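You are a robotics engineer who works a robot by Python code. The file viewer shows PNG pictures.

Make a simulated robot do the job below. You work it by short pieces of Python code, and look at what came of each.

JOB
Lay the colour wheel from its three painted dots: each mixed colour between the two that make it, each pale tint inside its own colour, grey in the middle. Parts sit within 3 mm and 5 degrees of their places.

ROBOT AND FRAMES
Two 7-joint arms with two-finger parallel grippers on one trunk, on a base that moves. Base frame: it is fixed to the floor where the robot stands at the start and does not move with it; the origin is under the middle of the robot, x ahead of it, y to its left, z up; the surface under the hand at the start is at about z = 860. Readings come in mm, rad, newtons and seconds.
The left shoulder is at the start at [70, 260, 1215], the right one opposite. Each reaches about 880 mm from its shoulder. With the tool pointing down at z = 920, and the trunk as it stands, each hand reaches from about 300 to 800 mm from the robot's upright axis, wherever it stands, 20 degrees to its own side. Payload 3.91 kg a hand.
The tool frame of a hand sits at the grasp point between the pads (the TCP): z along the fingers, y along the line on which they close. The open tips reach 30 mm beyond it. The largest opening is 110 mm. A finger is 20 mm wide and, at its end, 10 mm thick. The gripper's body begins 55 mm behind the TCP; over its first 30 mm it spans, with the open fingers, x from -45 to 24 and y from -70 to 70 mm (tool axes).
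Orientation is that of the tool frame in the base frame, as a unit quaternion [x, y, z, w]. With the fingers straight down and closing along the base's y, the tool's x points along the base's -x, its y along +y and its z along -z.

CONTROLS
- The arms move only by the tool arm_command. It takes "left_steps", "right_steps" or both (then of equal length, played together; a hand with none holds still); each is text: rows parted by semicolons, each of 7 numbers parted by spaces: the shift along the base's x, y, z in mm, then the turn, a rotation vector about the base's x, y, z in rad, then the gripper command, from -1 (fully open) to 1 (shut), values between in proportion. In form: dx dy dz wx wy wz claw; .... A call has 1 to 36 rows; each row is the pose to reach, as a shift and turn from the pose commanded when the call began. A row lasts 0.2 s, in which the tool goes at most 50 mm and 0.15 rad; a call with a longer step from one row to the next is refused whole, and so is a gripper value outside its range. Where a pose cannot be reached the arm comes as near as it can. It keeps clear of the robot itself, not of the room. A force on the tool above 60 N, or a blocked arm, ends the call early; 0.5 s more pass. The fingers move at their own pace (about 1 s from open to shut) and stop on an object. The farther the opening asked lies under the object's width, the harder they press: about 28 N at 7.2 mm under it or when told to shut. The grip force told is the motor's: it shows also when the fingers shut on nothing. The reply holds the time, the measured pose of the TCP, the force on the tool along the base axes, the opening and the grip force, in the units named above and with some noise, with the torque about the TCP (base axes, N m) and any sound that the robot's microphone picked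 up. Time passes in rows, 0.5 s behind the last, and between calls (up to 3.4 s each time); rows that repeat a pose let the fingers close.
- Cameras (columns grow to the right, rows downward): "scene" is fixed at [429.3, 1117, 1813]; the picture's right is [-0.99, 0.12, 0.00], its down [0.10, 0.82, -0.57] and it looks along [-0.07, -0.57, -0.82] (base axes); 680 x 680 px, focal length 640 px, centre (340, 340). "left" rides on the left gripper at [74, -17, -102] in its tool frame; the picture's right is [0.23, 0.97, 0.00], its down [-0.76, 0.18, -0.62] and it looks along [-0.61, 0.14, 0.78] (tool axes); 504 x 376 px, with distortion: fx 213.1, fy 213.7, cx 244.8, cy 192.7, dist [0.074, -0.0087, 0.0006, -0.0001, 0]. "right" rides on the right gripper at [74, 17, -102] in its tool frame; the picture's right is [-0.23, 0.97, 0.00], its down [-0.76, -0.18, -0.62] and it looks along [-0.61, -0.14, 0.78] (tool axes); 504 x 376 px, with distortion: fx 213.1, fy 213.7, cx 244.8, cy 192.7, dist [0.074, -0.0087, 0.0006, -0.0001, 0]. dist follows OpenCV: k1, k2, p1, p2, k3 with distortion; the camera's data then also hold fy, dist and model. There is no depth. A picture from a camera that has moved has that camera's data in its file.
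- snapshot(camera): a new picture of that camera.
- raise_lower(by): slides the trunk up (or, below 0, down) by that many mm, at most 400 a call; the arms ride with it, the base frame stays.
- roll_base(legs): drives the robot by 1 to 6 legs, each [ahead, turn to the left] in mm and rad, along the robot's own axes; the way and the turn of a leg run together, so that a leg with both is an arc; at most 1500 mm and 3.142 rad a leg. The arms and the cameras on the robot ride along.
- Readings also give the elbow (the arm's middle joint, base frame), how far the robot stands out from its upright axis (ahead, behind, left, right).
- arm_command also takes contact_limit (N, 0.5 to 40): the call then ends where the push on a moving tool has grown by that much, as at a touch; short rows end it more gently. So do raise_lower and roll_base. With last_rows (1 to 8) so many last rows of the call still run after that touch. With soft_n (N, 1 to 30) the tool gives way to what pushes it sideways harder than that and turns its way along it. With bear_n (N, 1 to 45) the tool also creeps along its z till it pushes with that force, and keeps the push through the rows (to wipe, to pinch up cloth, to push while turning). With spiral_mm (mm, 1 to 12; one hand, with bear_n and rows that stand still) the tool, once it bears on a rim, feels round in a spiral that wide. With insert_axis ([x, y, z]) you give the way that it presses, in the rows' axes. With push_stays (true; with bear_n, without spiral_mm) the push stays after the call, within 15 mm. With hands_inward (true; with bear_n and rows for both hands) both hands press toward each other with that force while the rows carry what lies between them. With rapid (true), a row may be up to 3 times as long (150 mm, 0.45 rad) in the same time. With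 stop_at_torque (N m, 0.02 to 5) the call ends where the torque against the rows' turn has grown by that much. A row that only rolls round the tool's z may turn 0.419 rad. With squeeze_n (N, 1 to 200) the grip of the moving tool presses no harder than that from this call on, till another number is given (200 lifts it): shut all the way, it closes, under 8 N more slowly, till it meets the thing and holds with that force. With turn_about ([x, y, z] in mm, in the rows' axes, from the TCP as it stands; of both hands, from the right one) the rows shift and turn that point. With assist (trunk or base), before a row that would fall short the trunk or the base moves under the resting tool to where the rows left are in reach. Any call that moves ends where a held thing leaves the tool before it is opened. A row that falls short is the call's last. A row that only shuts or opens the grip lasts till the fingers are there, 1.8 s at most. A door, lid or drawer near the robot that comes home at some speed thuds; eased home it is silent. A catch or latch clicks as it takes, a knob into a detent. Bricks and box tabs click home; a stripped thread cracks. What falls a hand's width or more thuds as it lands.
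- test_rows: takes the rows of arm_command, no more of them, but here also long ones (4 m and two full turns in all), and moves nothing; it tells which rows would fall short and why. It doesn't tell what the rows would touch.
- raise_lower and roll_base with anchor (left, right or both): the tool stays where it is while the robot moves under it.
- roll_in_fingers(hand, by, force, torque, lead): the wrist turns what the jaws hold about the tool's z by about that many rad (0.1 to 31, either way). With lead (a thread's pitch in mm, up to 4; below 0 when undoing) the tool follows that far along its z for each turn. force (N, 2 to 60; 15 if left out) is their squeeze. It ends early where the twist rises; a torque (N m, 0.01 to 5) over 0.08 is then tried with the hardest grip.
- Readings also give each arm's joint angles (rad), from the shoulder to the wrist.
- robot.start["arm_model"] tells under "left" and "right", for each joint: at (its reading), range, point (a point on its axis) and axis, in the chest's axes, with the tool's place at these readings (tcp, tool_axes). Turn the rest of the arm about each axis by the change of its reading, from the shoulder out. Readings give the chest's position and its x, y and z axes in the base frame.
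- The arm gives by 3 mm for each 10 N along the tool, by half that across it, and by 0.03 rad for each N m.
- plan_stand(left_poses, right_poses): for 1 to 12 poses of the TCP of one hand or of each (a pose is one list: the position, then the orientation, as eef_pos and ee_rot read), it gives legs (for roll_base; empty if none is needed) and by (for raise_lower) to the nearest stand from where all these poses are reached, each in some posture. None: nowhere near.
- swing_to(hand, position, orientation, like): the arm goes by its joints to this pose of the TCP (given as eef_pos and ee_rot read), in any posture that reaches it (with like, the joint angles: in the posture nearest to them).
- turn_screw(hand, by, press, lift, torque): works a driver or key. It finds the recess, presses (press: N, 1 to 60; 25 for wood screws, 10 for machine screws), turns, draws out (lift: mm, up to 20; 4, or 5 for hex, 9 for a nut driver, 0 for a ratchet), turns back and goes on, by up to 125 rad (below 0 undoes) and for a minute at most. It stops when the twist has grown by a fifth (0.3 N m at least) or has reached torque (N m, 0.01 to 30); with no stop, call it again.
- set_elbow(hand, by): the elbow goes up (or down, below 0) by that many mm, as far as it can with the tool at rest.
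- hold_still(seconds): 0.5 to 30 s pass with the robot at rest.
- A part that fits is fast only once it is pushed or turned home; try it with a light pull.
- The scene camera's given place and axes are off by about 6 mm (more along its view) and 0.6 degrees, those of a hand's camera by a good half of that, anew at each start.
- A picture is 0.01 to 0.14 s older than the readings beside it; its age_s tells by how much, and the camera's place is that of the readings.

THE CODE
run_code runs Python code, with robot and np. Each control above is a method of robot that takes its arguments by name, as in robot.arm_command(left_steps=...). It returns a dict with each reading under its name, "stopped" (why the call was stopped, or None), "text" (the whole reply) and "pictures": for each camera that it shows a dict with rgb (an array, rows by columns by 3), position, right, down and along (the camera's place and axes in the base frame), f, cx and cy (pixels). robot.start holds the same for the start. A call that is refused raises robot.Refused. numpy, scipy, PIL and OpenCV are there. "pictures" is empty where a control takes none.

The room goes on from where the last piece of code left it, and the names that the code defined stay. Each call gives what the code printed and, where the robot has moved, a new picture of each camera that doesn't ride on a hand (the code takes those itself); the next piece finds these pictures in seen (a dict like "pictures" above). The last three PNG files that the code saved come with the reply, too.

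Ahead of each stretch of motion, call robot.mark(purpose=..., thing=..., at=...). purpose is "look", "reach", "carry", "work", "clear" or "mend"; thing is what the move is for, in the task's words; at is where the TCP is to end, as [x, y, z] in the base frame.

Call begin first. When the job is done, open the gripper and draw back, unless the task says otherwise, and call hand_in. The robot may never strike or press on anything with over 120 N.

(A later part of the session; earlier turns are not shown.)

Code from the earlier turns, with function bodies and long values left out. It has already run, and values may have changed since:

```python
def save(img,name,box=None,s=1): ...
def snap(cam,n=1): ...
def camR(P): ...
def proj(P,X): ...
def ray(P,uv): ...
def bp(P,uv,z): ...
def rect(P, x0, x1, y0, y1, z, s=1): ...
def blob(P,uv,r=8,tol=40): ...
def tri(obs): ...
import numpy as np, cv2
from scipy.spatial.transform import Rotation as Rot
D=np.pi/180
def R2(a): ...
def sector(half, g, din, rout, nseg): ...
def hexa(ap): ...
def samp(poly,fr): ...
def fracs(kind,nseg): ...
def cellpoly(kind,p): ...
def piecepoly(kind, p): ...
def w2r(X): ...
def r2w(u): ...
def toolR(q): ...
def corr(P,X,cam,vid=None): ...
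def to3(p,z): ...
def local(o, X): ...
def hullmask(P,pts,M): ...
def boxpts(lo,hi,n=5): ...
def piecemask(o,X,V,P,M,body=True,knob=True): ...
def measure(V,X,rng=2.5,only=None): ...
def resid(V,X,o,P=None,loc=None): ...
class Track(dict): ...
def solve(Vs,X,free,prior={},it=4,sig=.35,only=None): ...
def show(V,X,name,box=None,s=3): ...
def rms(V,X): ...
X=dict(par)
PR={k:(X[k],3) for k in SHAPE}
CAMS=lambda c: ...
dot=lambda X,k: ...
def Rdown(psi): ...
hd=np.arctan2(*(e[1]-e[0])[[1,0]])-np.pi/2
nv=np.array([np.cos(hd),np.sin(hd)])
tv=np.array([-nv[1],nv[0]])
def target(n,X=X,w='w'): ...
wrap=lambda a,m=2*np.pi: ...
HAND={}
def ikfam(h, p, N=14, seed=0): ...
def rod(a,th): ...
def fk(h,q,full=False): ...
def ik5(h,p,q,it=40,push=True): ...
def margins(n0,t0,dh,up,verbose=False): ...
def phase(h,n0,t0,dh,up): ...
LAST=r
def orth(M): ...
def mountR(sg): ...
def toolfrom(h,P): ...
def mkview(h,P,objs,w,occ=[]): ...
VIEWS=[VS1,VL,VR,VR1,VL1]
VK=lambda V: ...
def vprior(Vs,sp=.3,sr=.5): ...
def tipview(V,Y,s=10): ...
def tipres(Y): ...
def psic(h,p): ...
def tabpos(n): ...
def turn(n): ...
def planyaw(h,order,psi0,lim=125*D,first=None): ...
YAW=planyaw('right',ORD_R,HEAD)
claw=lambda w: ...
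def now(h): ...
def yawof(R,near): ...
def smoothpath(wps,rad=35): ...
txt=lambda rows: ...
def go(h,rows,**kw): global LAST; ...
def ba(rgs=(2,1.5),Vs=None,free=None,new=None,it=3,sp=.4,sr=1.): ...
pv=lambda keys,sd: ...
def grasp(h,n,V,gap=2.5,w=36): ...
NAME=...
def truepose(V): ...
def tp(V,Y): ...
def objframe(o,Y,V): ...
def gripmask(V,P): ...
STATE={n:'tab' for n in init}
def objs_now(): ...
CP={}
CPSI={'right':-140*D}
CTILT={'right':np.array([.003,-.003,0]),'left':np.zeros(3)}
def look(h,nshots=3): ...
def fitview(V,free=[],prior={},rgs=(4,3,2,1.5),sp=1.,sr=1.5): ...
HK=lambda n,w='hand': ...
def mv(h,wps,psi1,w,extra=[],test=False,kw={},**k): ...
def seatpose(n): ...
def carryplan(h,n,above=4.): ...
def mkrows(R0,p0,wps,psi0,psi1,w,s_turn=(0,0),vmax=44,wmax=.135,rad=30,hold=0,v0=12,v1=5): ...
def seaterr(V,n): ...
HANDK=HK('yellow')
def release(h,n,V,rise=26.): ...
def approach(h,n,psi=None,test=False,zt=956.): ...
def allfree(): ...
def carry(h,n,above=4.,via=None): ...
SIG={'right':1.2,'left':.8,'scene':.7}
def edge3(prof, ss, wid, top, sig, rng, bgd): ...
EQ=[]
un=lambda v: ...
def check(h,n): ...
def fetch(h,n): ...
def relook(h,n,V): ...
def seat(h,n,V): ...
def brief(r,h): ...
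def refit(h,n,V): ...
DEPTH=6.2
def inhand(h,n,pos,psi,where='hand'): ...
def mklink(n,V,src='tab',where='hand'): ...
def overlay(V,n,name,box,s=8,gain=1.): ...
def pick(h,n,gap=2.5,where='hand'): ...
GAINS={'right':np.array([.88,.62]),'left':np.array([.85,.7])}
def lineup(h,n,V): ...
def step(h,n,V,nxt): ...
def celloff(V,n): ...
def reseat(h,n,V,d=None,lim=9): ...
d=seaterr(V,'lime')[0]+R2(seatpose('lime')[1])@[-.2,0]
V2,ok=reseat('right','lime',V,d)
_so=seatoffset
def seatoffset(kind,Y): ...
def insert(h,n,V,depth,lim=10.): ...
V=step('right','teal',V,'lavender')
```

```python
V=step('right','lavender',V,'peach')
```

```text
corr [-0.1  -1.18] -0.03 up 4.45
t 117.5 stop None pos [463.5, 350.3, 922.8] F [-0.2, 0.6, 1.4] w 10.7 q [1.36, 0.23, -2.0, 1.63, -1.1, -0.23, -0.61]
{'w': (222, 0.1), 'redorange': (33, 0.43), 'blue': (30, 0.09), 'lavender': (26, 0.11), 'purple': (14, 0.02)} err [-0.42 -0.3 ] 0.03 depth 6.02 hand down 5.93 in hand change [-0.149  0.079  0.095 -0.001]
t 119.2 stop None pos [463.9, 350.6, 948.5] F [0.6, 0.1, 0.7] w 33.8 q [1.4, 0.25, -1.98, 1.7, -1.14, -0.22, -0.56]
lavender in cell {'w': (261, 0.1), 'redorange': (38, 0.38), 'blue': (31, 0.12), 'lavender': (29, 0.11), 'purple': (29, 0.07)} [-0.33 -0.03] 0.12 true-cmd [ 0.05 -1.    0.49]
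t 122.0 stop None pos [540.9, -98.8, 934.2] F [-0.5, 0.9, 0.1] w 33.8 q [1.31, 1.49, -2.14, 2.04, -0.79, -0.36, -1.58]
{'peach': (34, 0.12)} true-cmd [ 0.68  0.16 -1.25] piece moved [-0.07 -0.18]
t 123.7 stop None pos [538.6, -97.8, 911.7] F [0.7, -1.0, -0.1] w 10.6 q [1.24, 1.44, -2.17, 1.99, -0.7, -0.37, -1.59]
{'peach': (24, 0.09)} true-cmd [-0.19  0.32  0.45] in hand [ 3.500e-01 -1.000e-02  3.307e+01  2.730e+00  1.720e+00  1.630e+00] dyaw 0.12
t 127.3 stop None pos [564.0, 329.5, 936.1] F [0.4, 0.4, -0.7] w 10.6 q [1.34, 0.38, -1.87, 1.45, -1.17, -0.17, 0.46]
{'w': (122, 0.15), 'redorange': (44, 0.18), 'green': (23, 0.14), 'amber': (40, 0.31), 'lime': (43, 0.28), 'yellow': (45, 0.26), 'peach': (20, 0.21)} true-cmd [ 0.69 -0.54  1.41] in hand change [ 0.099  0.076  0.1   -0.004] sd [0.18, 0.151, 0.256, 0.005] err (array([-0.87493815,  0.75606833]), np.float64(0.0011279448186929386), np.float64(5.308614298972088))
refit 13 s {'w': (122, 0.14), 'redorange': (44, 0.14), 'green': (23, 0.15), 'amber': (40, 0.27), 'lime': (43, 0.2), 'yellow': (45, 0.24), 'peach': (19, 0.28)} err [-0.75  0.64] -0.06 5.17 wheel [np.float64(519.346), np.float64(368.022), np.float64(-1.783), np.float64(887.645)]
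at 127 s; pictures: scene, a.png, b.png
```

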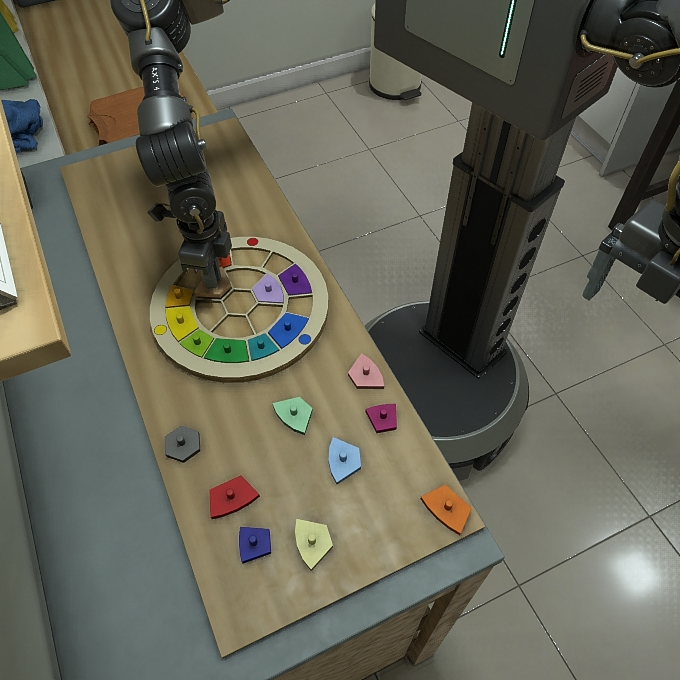

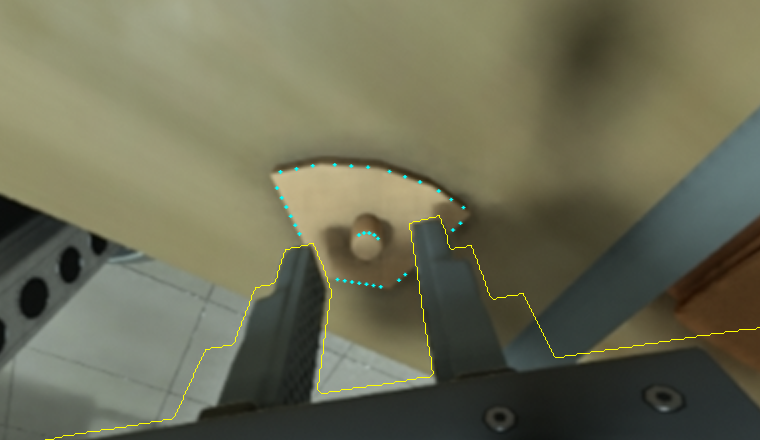

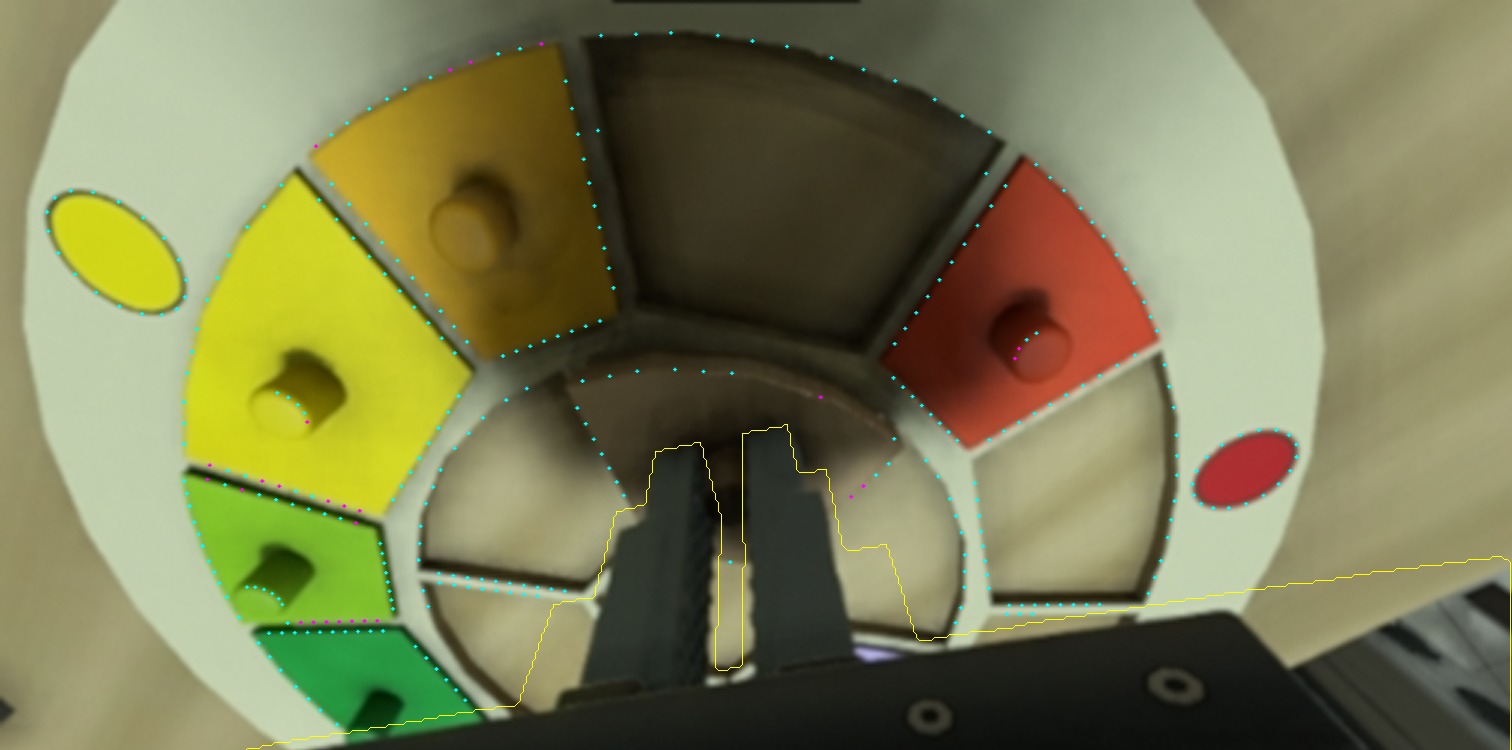

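```python
V=step('right','peach',V,None)
print(LAST['text'])
```

```text
corr [-0.75  0.64] -0.06 up 5.17
t 129.1 stop None pos [561.7, 329.7, 923.2] F [1.9, -1.2, 3.6] w 10.6 q [1.32, 0.38, -1.87, 1.42, -1.15, -0.18, 0.44]
{'w': (115, 0.14), 'redorange': (45, 0.18), 'green': (19, 0.12), 'amber': (44, 0.33), 'lime': (42, 0.19), 'yellow': (46, 0.24), 'peach': (24, 0.41)} err [ 0.32 -0.09] -0.03 depth 6.08 hand down 5.92 in hand change [ 0.221 -0.012  0.162  0.002]
t 130.9 stop None pos [560.8, 331.1, 948.8] F [0.6, -0.8, 0.4] w 33.7 q [1.36, 0.39, -1.85, 1.48, -1.2, -0.17, 0.48]
peach in cell {'w': (164, 0.13), 'redorange': (42, 0.13), 'green': (26, 0.07), 'lavender': (8, 0.18), 'amber': (40, 0.23), 'lime': (45, 0.21), 'yellow': (45, 0.23), 'peach': (27, 0.08)} [-0.11  0.23] -0.34 true-cmd [-0.78  1.02 -0.2 ]
time: 130.9
left_eef_pos: [56.8, 763.3, 1295.4]
left_ee_rot: [-0.315, 0.949, 0.0, 0.0]
left_contact_force: [-0.2, -1.2, -0.1]
left_ft_torque: [-0.01, 0.03, -0.04]
left_gripper_width: 109.8
left_grip_force: 0.0
left_joint angles: [-0.25, 2.22, 0.318, 2.149, -1.201, 0.517, 2.436]
left_elbow: [-176.2, 708.0, 1613.8]
right_eef_pos: [560.8, 331.1, 948.8]
right_ee_rot: [0.987, -0.163, 0.001, 0.0]
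right_contact_force: [0.6, -0.8, 0.4]
right_ft_torque: [0.01, -0.04, 0.02]
right_gripper_width: 33.7
right_grip_force: 0.1
right_joint angles: [1.358, 0.389, -1.852, 1.482, -1.196, -0.166, 0.485]
right_elbow: [588.9, 116.5, 1305.5]
right joints allow a turn about the tool's z of: [2.618, -3.665]
trunk travel left (down, up): [-900.0, 40.0]
robot x, y, heading: [28.6, 168.9, 0.642]
stands out: [595.0, 284.0, 640.0, 453.0]
chest position: [28.4, 167.3, 1389.9]
chest axes: [[0.8019, 0.5974, -0.0001], [-0.5974, 0.8019, -0.0001], [0.0, 0.0002, 1.0]]
at 131 s; pictures: scene
```

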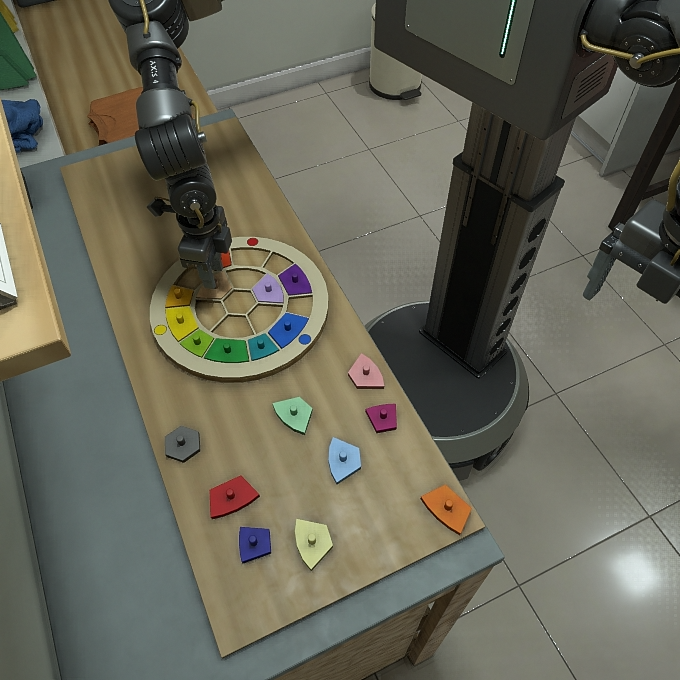

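```python
wps=[CP['right']+[0,-5,45],np.array([530,235,1040.])]
k=dict(v0=22,v1=15)
print(mv('right',wps,CPSI['right'],(34,70),test=True,**k))
o=np.array([28.6,168.9]); n0,t0=o@nv,o@tv; print(n0,t0)
best=[]
for d in(-4,-7,-10,-13):
    m=[(float(a),b,c,d_) for a,b,c,d_,e in margins(n0,t0,d*D,173,True) if HAND[b]=='left'][:4]; print(d,m); best.append((m[0][0]+.2*m[1][0],d))
dbest=max(best)[1]; print(dbest)
robot.mark(purpose='clear',thing='colour wheel',at=[530,235,1040])
r=mv('right',wps,CPSI['right'],(34,70),**k)
robot.mark(purpose='reach',thing='a heading from which the left hand reaches its pieces and the colour wheel',at=[float(v) for v in np.r_[o+R2(hd+dbest*D)@[379,461],1295]])
r=robot.roll_base(legs=[[0,float(hd+dbest*D-0.642)]]); LAST=r; print(r['text'])
```

```text
(5, 'every row is in reach')
77.00948815257033 153.0186548577628
-4 [(-0.27, 'grey', 'pick', 3), (0.03, 'indigo', 'pick', 3), (0.1, 'orange', 'place', 2), (0.27, 'red', 'place', 2)]
-7 [(-0.0, 'grey', 'pick', 3), (0.22, 'orange', 'place', 2), (0.25, 'indigo', 'pick', 3), (0.27, 'pink', 'pick', 4)]
-10 [(0.23, 'pink', 'pick', 4), (0.27, 'grey', 'pick', 3), (0.31, 'orange', 'place', 2), (0.34, 'magenta', 'pick', 4)]
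-13 [(0.2, 'pink', 'pick', 4), (0.31, 'magenta', 'pick', 4), (0.4, 'orange', 'pick', 3), (0.4, 'orange', 'place', 2)]
-10
t 132.3 stop None pos [528.5, 233.9, 1039.9] F [-0.3, -1.2, 0.4] w 69.5 q [1.59, 0.63, -1.94, 2.05, -1.25, -0.15, 0.78]
time: 134.7
left_eef_pos: [347.5, 670.6, 1298.8]
left_ee_rot: [-0.063, 0.998, 0.0, 0.001]
left_contact_force: [-0.4, -0.9, 0.1]
left_ft_torque: [0.01, -0.02, 0.0]
left_gripper_width: 109.8
left_grip_force: 0.0
left_joint angles: [-0.248, 2.22, 0.318, 2.149, -1.203, 0.52, 2.435]
left_elbow: [112.4, 738.6, 1610.1]
right_eef_pos: [498.2, -23.2, 1039.9]
right_ee_rot: [0.913, -0.409, 0.002, 0.001]
right_contact_force: [0.3, 0.0, -0.1]
right_ft_torque: [-0.02, 0.0, -0.01]
right_gripper_width: 69.5
right_grip_force: 0.1
right_joint angles: [1.59, 0.632, -1.934, 2.044, -1.251, -0.147, 0.782]
right_elbow: [474.1, -239.9, 1384.5]
trunk travel left (down, up): [-899.0, 41.0]
robot x, y, heading: [28.5, 168.3, 0.127]
stands out: [506.0, 284.0, 639.0, 536.0]
chest position: [28.1, 167.2, 1390.0]
chest axes: [[0.9922, 0.1247, -0.0003], [-0.1247, 0.9922, 0.0007], [0.0004, -0.0006, 1.0]]
at 135 s; pictures: scene
```

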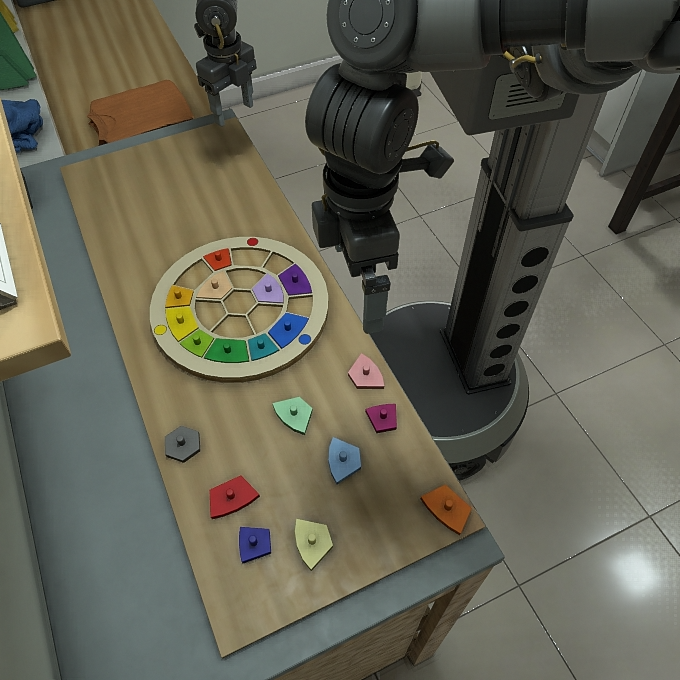

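```python
CH=np.array(LAST['chest position']); HEAD=0.126; CP.pop('left',None)
VL2=look('left',6); VL2['wt']=.3; fitview(VL2); VIEWS.append(VL2); print(rms(VL2,X),np.round([X[k] for k in VK(VL2)],2)); show(VL2,X,'a.png',(0,0,504,260),3)
def psic(h,p):
    pr=np.r_[R2(-HEAD)@(np.array(p[:2])-CH[:2]),p[2]-CH[2]]
    q,e,mg,j,psi,el=ik5(h,pr,[2.1,.3,-2.1,1.6,-1.1,.6,0],it=25); return (psi%(2*np.pi))-2*np.pi+HEAD,mg
ORD_L=['orange','red','magenta','indigo','pink','paleyellow','mint','lightblue','grey']
YAW.update(planyaw('left',ORD_L,HEAD)); print({k:round(YAW[k]/D) for k in ORD_L})
q0=np.array(LAST['left_joint angles'])
def tow(p): return np.r_[R2(HEAD)@p[:2],p[2]]+CH
for pz_,psi in((1020,YAW['orange']),):
    g=np.r_[tabpos('orange')+[10,-5],pz_]; pr=np.r_[R2(-HEAD)@(g[:2]-CH[:2]),g[2]-CH[2]]
    q1,e,mg,j,ps,el=ik5('left',pr,[1.5,1.2,-2.1,1.6,-1.1,.2,0]); q1[6]=wrap(psi-HEAD-ps); print(q1.round(2),e,mg,fk('left',q1)[1].round(2))
    for s_ in np.linspace(0,1,9):
        T,R,ax,pt=fk('left',q0+(q1-q0)*s_,True); print(round(s_,2),tow(T).round(),R[:,2].round(2),'elbow',tow(pt[3]).round(),'wrist',tow(pt[5]).round())
rows=mkrows(Rdown(HEAD),np.array(LAST['left_eef_pos']),[g],HEAD,YAW['orange'],34); print(robot.test_rows(left_steps=txt(rows))['text'])
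```

```text
{'w': (194, 0.09), 'redorange': (30, 0.15), 'blue': (40, 0.29), 'green': (23, 0.12), 'teal': (31, 0.17), 'lavender': (37, 0.43), 'purple': (25, 0.41), 'amber': (33, 0.28), 'lime': (11, 0.25), 'yellow': (19, 1.38), 'peach': (14, 0.92), 'grey': (41, 0.15), 'red': (40, 0.12), 'indigo': (39, 0.07), 'paleyellow': (40, 0.16), 'mint': (40, 0.06), 'lightblue': (40, 0.06), 'magenta': (31, 0.12), 'pink': (22, 0.15), 'orange': (24, 0.12)} [-0.04  0.21 -0.98  1.58  0.63 -0.56]
orange -93 0.46 -146 0.33 -79
red -100 0.46 -169 0.39 149
magenta -126 0.46 -176 0.44 -46
indigo -89 0.42 -170 0.42 167
pink -146 0.36 -164 0.45 56
paleyellow -94 0.49 -146 0.45 7
mint -129 0.48 -149 0.45 40
lightblue -115 0.49 -159 0.44 140
grey -106 0.33 -157 0.45 15
{'orange': -95, 'red': -220, 'magenta': -120, 'indigo': -215, 'pink': -125, 'paleyellow': -120, 'mint': -165, 'lightblue': -175, 'grey': -85}
[ 1.43  1.64 -1.85  1.91 -1.17 -0.13  0.03] 2.2737367544323206e-13 0.29864490855972736 [[ 0.21  0.98  0.  ]
 [ 0.98 -0.21  0.  ]
 [ 0.    0.   -1.  ]]
0.0 [ 345.  671. 1298.] [-0. -0. -1.] elbow [ 114.  738. 1612.] wrist [ 345.  671. 1488.]
0.12 [ 317.  728. 1287.] [ 0.06  0.01 -1.  ] elbow [  64.  753. 1597.] wrist [ 306.  724. 1477.]
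0.25 [ 286.  771. 1262.] [ 0.1   0.01 -1.  ] elbow [  22.  766. 1570.] wrist [ 267.  767. 1451.]
0.38 [ 258.  798. 1225.] [ 0.12 -0.01 -0.99] elbow [  -8.  777. 1535.] wrist [ 235.  797. 1414.]
0.5 [ 237.  811. 1180.] [ 0.12 -0.03 -0.99] elbow [ -25.  787. 1497.] wrist [ 214.  813. 1368.]
0.62 [ 226.  812. 1132.] [ 0.1  -0.05 -0.99] elbow [ -29.  795. 1458.] wrist [ 205.  819. 1321.]
0.75 [ 223.  806. 1087.] [ 0.07 -0.06 -1.  ] elbow [ -22.  802. 1424.] wrist [ 208.  815. 1276.]
0.88 [ 226.  798. 1049.] [ 0.04 -0.04 -1.  ] elbow [  -5.  807. 1398.] wrist [ 218.  805. 1238.]
1.0 [ 232.  794. 1020.] [ 0. -0. -1.] elbow [  19.  811. 1381.] wrist [ 232.  794. 1210.]
every row is in reach
at 135 s; pictures: scene, a.png
```

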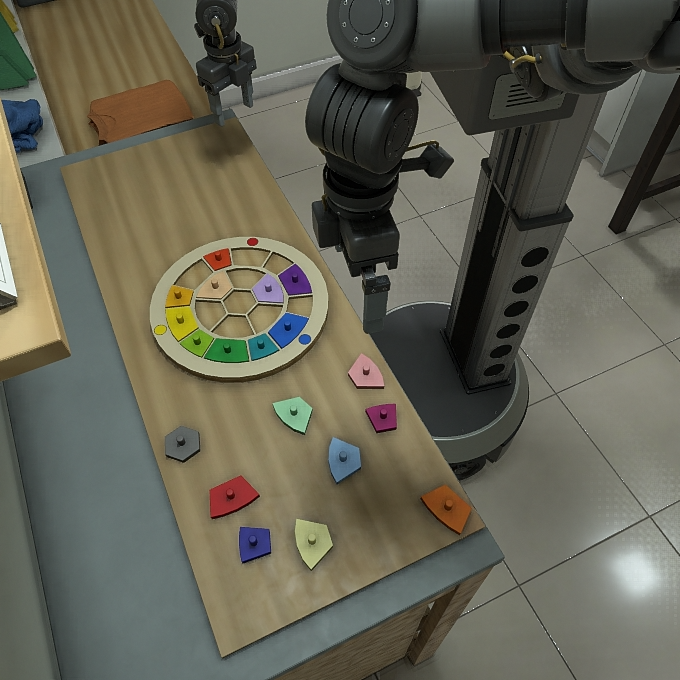

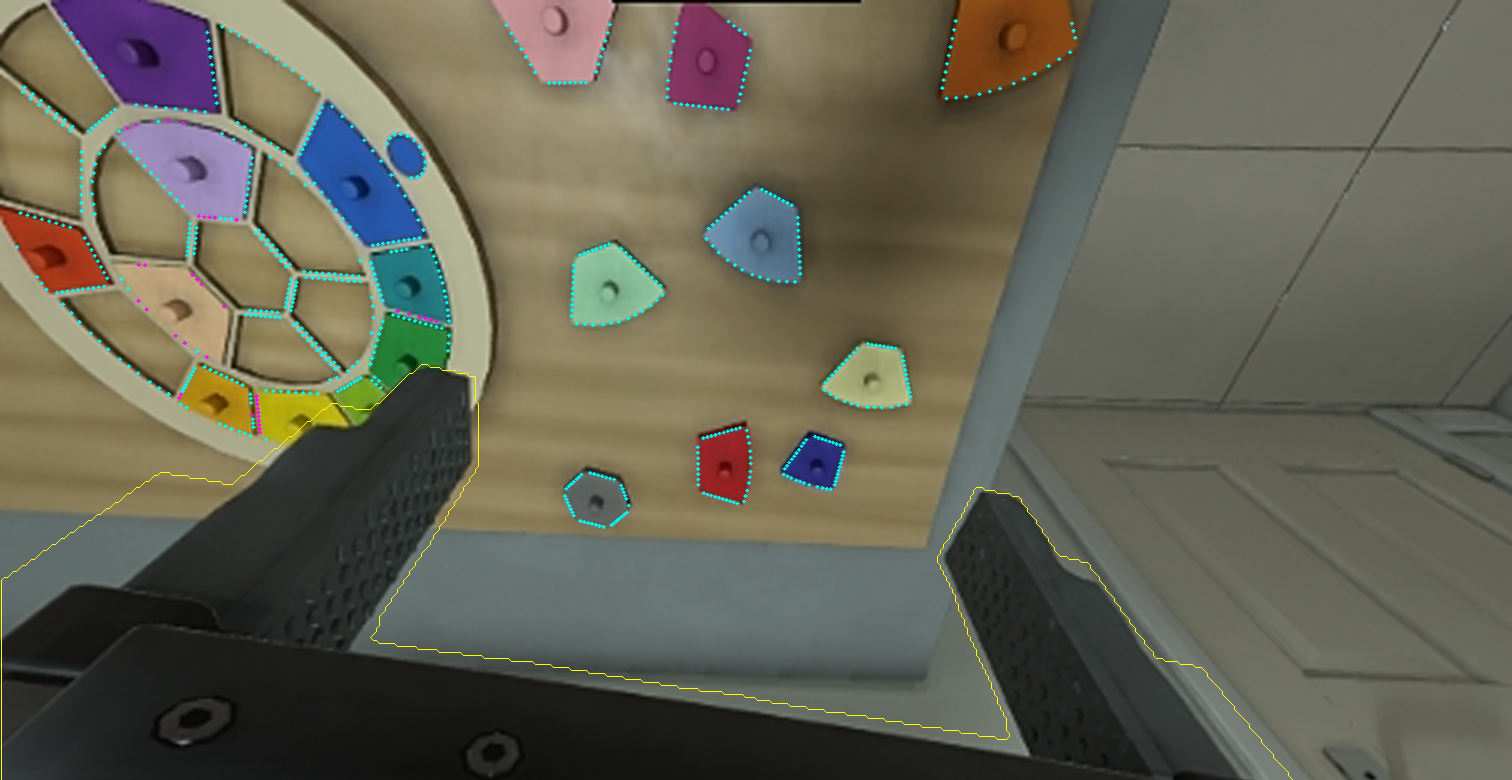

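```python
g=np.r_[tabpos('orange')+[3,-2],1005.]; pr=np.r_[R2(-HEAD)@(g[:2]-CH[:2]),g[2]-CH[2]]
q1,e,mg,j,ps,el=ik5('left',pr,[1.5,1.2,-2.1,1.6,-1.1,.2,0]); q1[6]=wrap(YAW['orange']-HEAD-ps); print(q1.round(2))
robot.mark(purpose='reach',thing=NAME['orange'],at=[float(v) for v in np.r_[tabpos('orange'),X['pz']+32.5]])
r=robot.swing_to(hand='left',position=[float(v) for v in g],orientation=[float(v) for v in Rot.from_matrix(Rdown(YAW['orange'])).as_quat()],like=[float(v) for v in q1]); LAST=r; brief(r,'left')
CP['left']=g.copy(); CPSI['left']=YAW['orange']; CTILT['left']=np.zeros(3)
V=look('left'); fitview(V); print(rms(V,X),'true-cmd',(tp(V,X)[1]-g).round(2),yawof(tp(V,X)[0],CPSI['left'])/D,tp(V,X)[0][:,2].round(4)); VIEWS.append(V); show(V,X,'a.png',(0,0,504,260),3)
```

```text
[ 1.41  1.64 -1.89  1.89 -1.1  -0.14  0.  ]
t 138.4 stop None pos [226.1, 797.6, 1004.3] F [-0.5, 0.7, -0.2] w 109.8 q [1.1, 1.64, -1.61, 1.9, -1.08, -0.13, 0.02]
{'grey': (34, 0.14), 'red': (21, 0.31), 'paleyellow': (44, 0.23), 'magenta': (33, 0.13), 'orange': (44, 0.27)} true-cmd [ 1.34 -0.66 -1.44] -95.15239892763131 [-0.0012  0.0015 -1.    ]
at 138 s; pictures: scene, a.png
```

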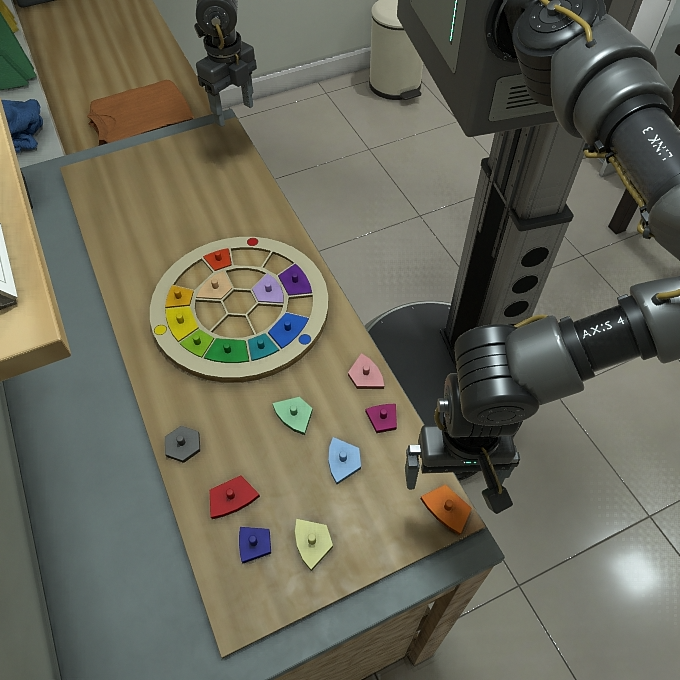

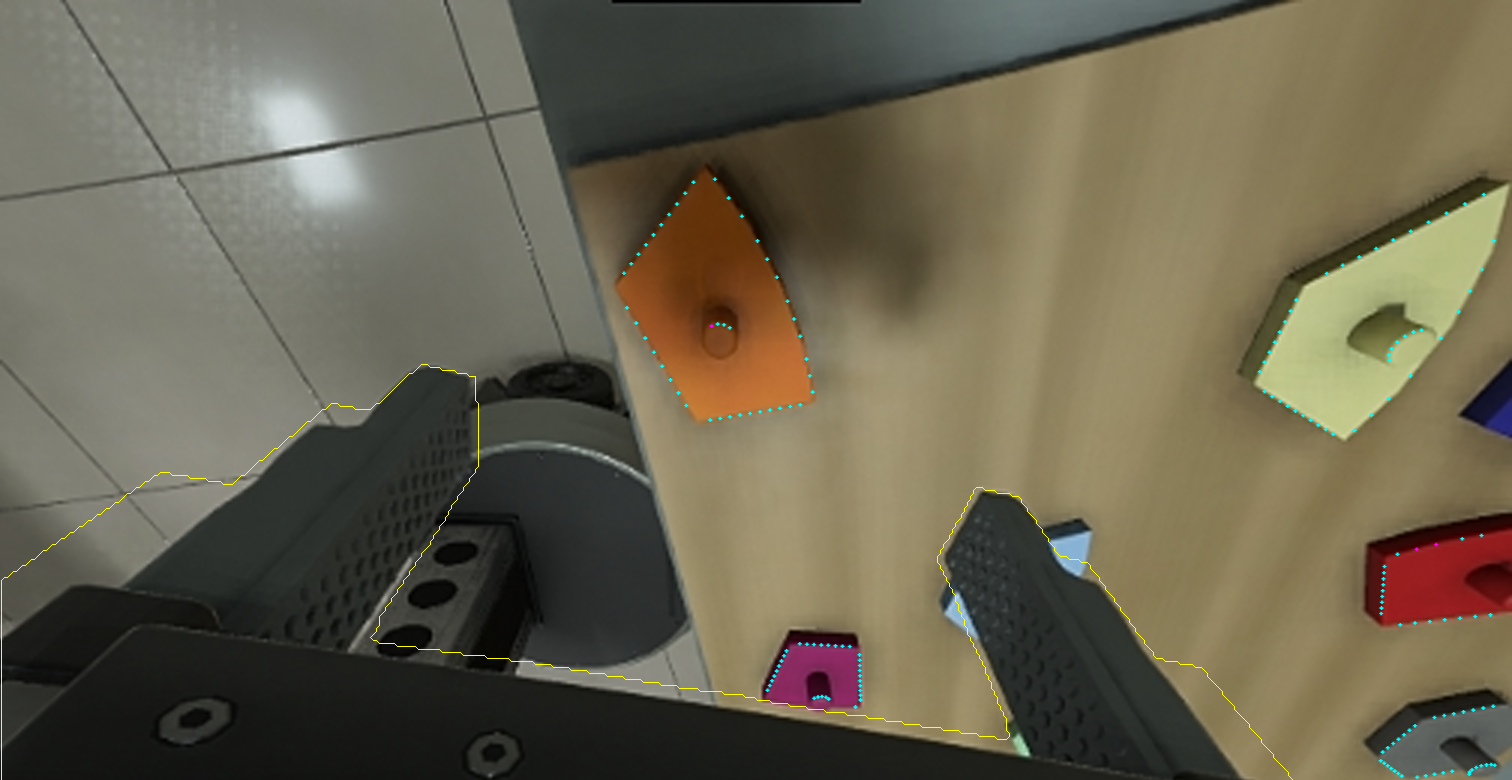

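```python
sd=ba((1.5,),free=allfree(),sp=.9,sr=1.4,new=VIEWS[-2:],it=3); pv(CAMS('left')+['pz','wz'],sd); print(rms(V,X),tabpos('orange'),(tp(V,X)[1]-g).round(2))
CP['left']=(tp(V,X)[1]*.6+g*.4)
def _pick(h,n,gap=2.5,where='hand'):
    k0=n+'@'+STATE[n]; goal=np.array([X[k0+'_x'],X[k0+'_y'],(X['pz'] if STATE[n].startswith('tab') else X['qz'])+30+gap])
    far=CP[h][2]-goal[2]>50
    r=mv(h,([goal+[0,0,30]] if far else [])+[goal],CPSI[h],34,extra=[0],v0=12 if far else 9,v1=4,vmax=24)
    if not 8.5<r[h+'_gripper_width']<13: print('BAD GRIP'); return None
    inhand(h,n,goal,CPSI[h],where); k=HK(n,where); HANDK.extend(k)
    V=look(h); sd=fitview(V,k,PR); VIEWS.append(V); t_=tp(V,X)[1]
    print(rms(V,X),'true-cmd',(t_-CP[h]).round(2),'in hand',np.round([X[q] for q in k],2).tolist(),'dyaw',round((X[k[3]]-PR[k[3]][0])/D,2)); 
    if len(V['m'])>1: CP[h]=(t_+CP[h])/2
    return V
Vg=pick('left','orange')
if Vg:
    show(Vg,X,'a.png',(60,30,440,250),3); wps,psi=carryplan('left','orange'); print(psi/D,mv('left',wps,psi,0,test=True,s_turn=(32,35)))
```

```text
{'c_left_0': (-0.14, 0.22), 'c_left_1': (-0.9, 0.3), 'c_left_2': (6.94, 0.43), 'c_left_3': (3.63, 1.07), 'c_left_4': (-7.2, 0.94), 'c_left_5': (3.07, 0.86), 'pz': (877.5, 0.21), 'wz': (887.61, 0.21)}
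{'grey': (34, 0.13), 'red': (21, 0.14), 'paleyellow': (44, 0.21), 'magenta': (33, 0.15), 'orange': (44, 0.28)} [221.9714731  799.35120391] [ 1.38 -0.41 -1.08]
t 140.9 stop None pos [222.3, 801.1, 911.8] F [0.5, -0.2, 0.0] w 10.7 q [0.92, 1.5, -1.74, 1.72, -0.76, -0.14, -0.06]
{'lightblue': (14, 0.06), 'orange': (23, 0.13)} true-cmd [-0.35  0.29  0.21] in hand [0.0, 0.05, 32.34, 2.3, 1.3, -0.14] dyaw 0.18
-173.84327526987417 (20, 'every row is in reach')
at 141 s; pictures: scene, a.png
```

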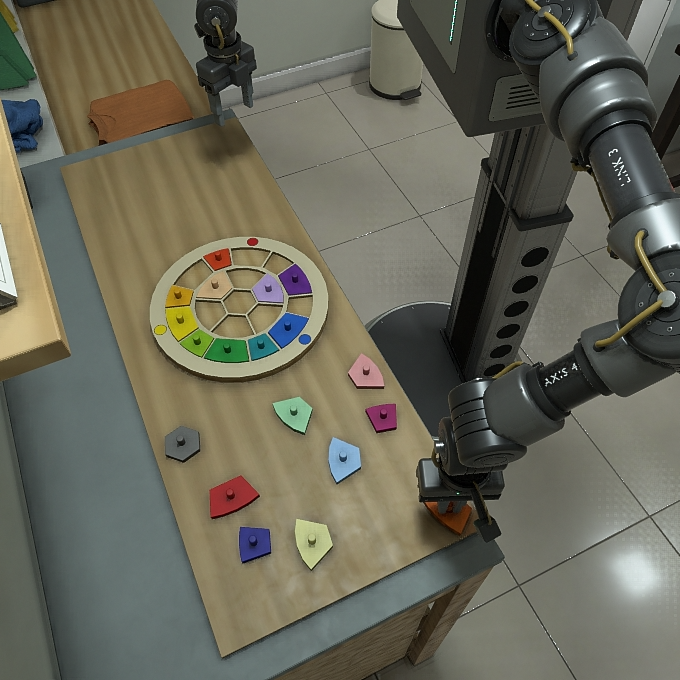

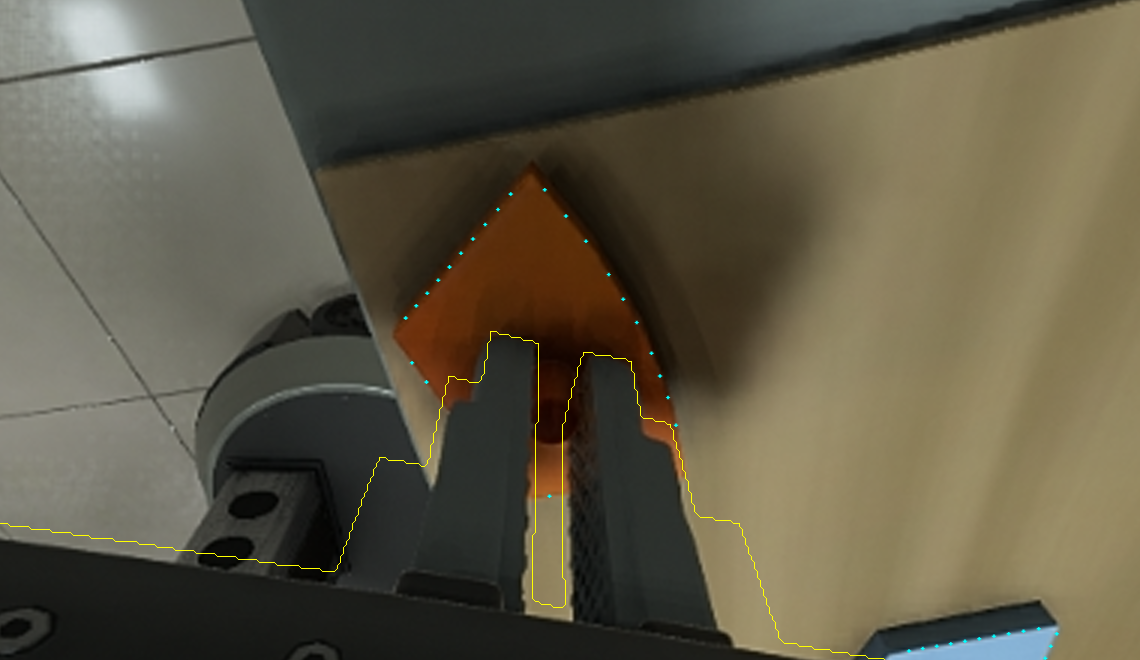

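```python
V=carry('left','orange',5.)
if V: refit('left','orange',V); show(V,X,'b.png',(0,0,504,250),3); print([round(X[k],2) for k in CAMS('left')+HK('orange')])
```

```text
t 145.3 stop None pos [602.3, 293.0, 936.3] F [0.1, 0.0, 0.3] w 10.6 q [1.35, -0.06, -1.95, 0.87, -1.15, 0.06, -0.6]
{'w': (96, 0.14), 'amber': (34, 0.34), 'yellow': (26, 0.17), 'peach': (13, 0.43), 'orange': (23, 0.35)} true-cmd [-0.62 -1.11  0.48] in hand change [ 0.398  0.239 -0.059 -0.008] sd [0.162, 0.102, 0.284, 0.004] err (array([0.2014398 , 1.36878554]), np.float64(0.01367246321073079), np.float64(5.542972110641017))
refit 20 s {'w': (96, 0.14), 'amber': (34, 0.32), 'yellow': (26, 0.17), 'peach': (13, 0.4), 'orange': (23, 0.22)} err [0.49 1.24] 0.45 5.54 wheel [np.float64(519.336), np.float64(368.077), np.float64(-1.783), np.float64(887.597)]
[np.float64(-0.12), np.float64(-0.94), np.float64(7.12), np.float64(3.84), np.float64(-6.94), np.float64(3.09), np.float64(0.04), np.float64(0.18), np.float64(32.45), np.float64(2.3), np.float64(2.87), np.float64(-1.32)]
at 145 s; pictures: scene, b.png
```

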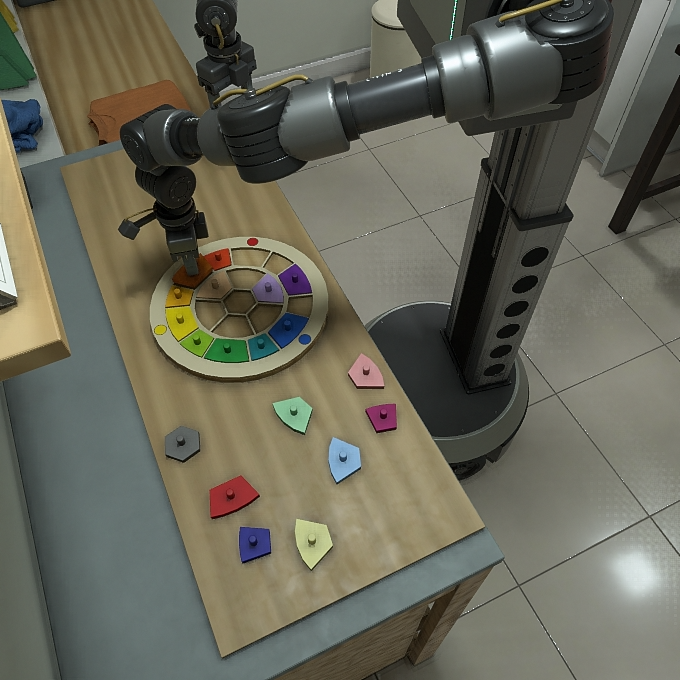

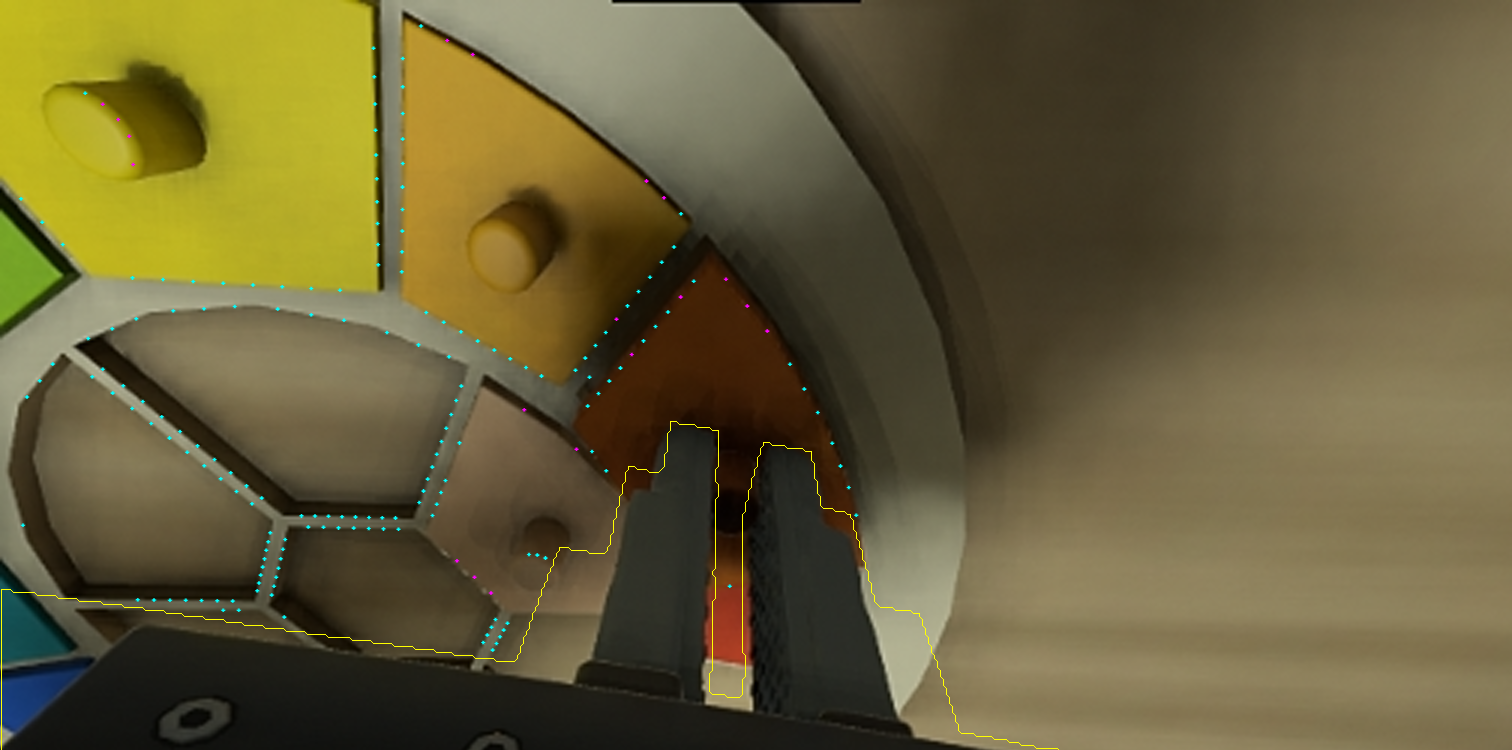

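```python
LV=[W_ for W_ in VIEWS if W_['cam']=='left'][-3:]
for sg in(.7,.85):
  SIG['left']=sg
  for pt in(7,7.5,8,8.5,9,9.5):
    X['pt']=pt; EQ.clear()
    for W_ in LV: measure(W_,X,2.5,only=[o for o in W_['objs'] if o[0]=='piece' and o[2]!='in'])
    print(sg,pt,len(EQ),np.sqrt(np.median(EQ)).round(4),np.sqrt(np.mean(EQ)).round(4))
X['pt']=9.; SIG['left']=.8
for W_ in LV: measure(W_,X,1.5)
overlay(V,'orange','a.png',(180,65,300,205),9,2.)
W_=LV[0]; Pc=corr(W_['P'],X,'left',W_['id']); box=(405,50,504,155); s=10
im=cv2.resize(Pc['rgb'][box[1]:box[3],box[0]:box[2]],None,fx=s,fy=s,interpolation=cv2.INTER_CUBIC)
R,t=objframe(('piece','paleyellow','tab'),X,W_); q=samp(piecepoly('tint',X),fracs('tint',4))[0]
for dz,col in((0,(0,0,255)),(-8,(255,0,0)),(-10,(0,255,255))):
    for u in proj(Pc,to3(q,dz)@R.T+t): cv2.circle(im,tuple(np.round((u-box[:2]+.5)*s-.5).astype(int).tolist()),2,col,-1)
save(im,'b.png')
```

```text
0.7 7 205 0.0491 0.0542
0.7 7.5 208 0.0494 0.0541
0.7 8 213 0.0497 0.0542
0.7 8.5 212 0.0487 0.0537
0.7 9 212 0.0484 0.0527
0.7 9.5 212 0.048 0.0519
0.85 7 205 0.044 0.0478
0.85 7.5 205 0.0442 0.0475
0.85 8 213 0.0442 0.0481
0.85 8.5 213 0.0439 0.0478
0.85 9 212 0.0433 0.0469
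0.85 9.5 213 0.0438 0.0464
at 145 s; pictures: a.png, b.png
```

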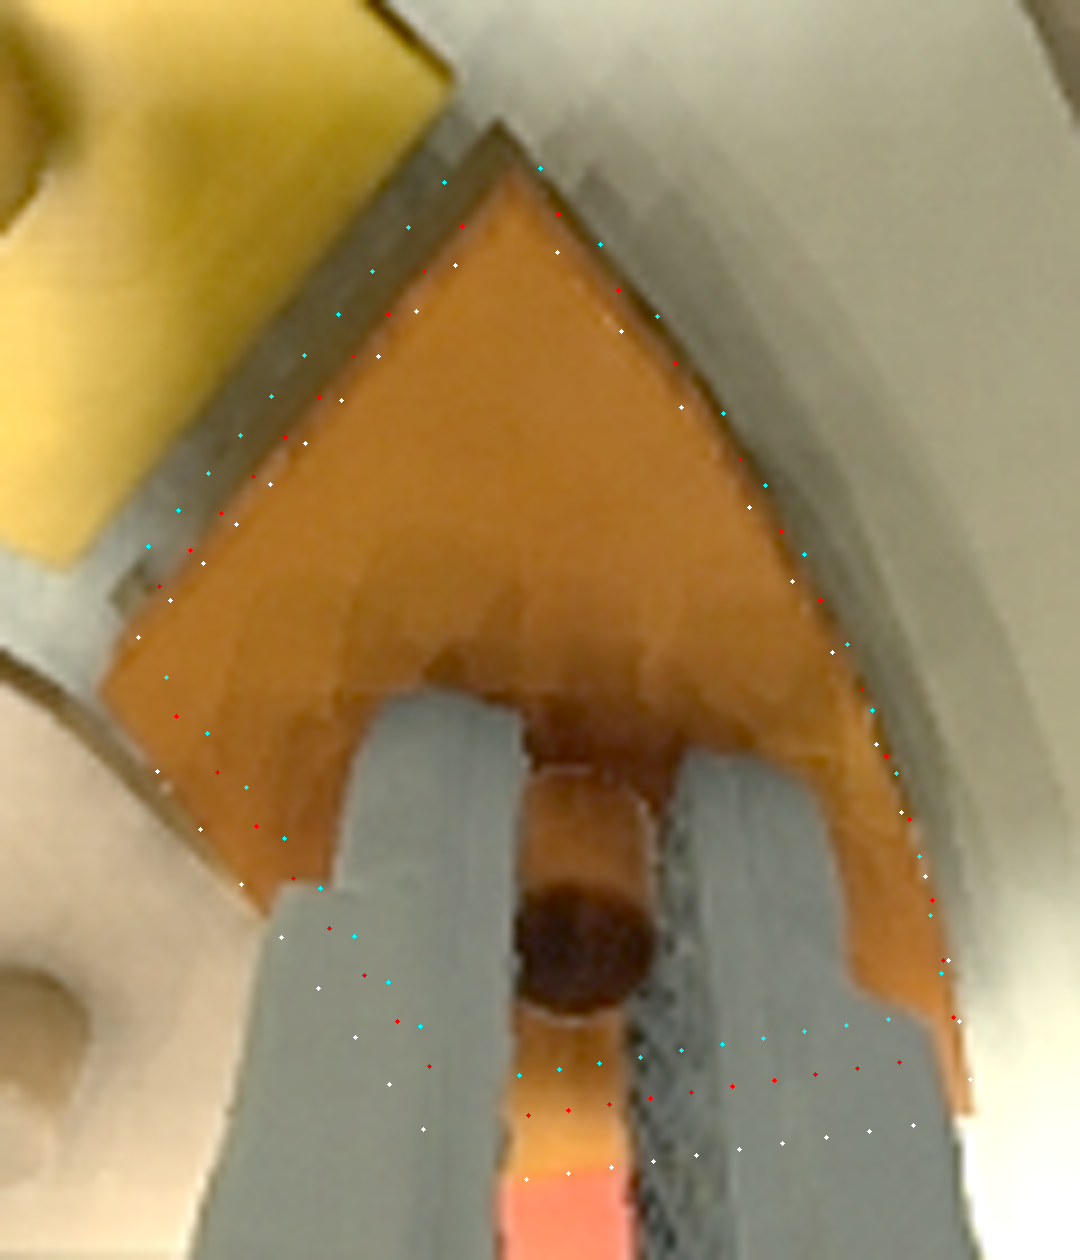

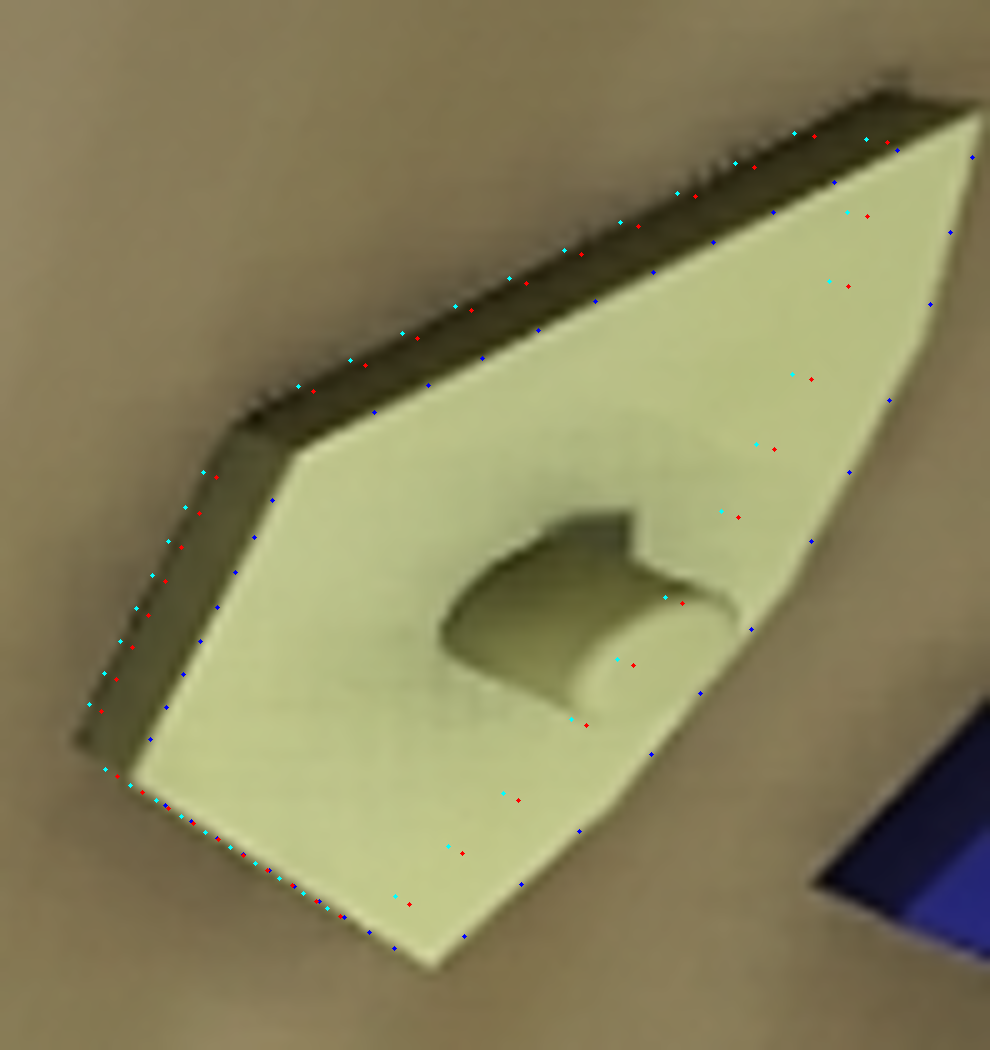

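```python
SIG['left']=.85
V=step('left','orange',V,'red')
```

```text
corr [0.49 1.24] 0.45 up 5.54
t 147.0 stop None pos [601.8, 293.0, 924.4] F [-0.5, 0.8, 5.9] w 10.6 q [1.33, -0.08, -1.96, 0.83, -1.13, 0.07, -0.62]
{'w': (72, 0.14), 'amber': (39, 0.34), 'yellow': (22, 0.15), 'peach': (16, 0.92), 'orange': (20, 0.58)} err [ 0.5  -0.22] -0.19 depth 6.09 hand down 6.12 in hand change [ 0.041 -0.128 -0.026  0.003]
t 149.0 stop None pos [603.3, 292.1, 948.1] F [-0.7, 0.1, -0.5] w 33.4 q [1.37, -0.05, -1.93, 0.91, -1.18, 0.06, -0.58]
orange in cell {'w': (122, 0.12), 'redorange': (23, 0.37), 'teal': (6, 0.04), 'amber': (34, 0.32), 'lime': (13, 1.15), 'yellow': (29, 0.09), 'peach': (14, 1.01), 'orange': (26, 0.21)} [ 0.22 -0.47] -0.19 true-cmd [ 0.66 -0.46 -0.1 ]
t 151.8 stop None pos [546.5, 742.1, 935.5] F [0.2, -0.1, -0.5] w 33.4 q [1.42, 0.66, -2.2, 0.86, -0.92, 0.34, -2.03]
{'red': (30, 0.11), 'mint': (44, 0.11), 'lightblue': (9, 0.07), 'pink': (17, 0.27)} true-cmd [-0.33  1.23 -0.79] piece moved [-0.19  0.18]
t 153.5 stop None pos [547.6, 738.3, 911.2] F [-0.2, -0.4, 0.3] w 10.6 q [1.36, 0.62, -2.21, 0.78, -0.87, 0.37, -2.04]
{'red': (25, 0.09), 'indigo': (7, 0.16), 'mint': (30, 0.17)} true-cmd [ 0.74 -0.32 -0.02] in hand [-0.72, 0.12, 32.07, 5.75, 1.99, -1.71] dyaw -0.17
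t 159.0 stop None pos [494.6, 258.9, 933.9] F [-0.4, 0.0, 0.8] w 10.5 q [1.31, 0.04, -1.87, 1.42, -1.23, -0.2, 1.57]
{'w': (108, 0.19), 'redorange': (21, 0.42), 'lavender': (12, 0.42), 'amber': (27, 0.18), 'peach': (42, 0.82), 'red': (24, 0.16), 'orange': (44, 0.17)} true-cmd [-0.23 -0.71  0.85] in hand change [-0.009 -0.013 -0.061  0.001] sd [0.125, 0.095, 0.277, 0.004] err (array([0.30200243, 0.63768384]), np.float64(0.005255853198312899), np.float64(4.910796724913553))
refit 22 s {'w': (107, 0.2), 'redorange': (21, 0.48), 'lavender': (12, 0.18), 'amber': (27, 0.17), 'peach': (42, 0.3), 'red': (24, 0.19), 'orange': (44, 0.11)} err [0.35 0.71] 0.35 4.67 wheel [np.float64(519.337), np.float64(368.098), np.float64(-1.783), np.float64(887.545)]
at 159 s; pictures: scene, a.png, b.png
```

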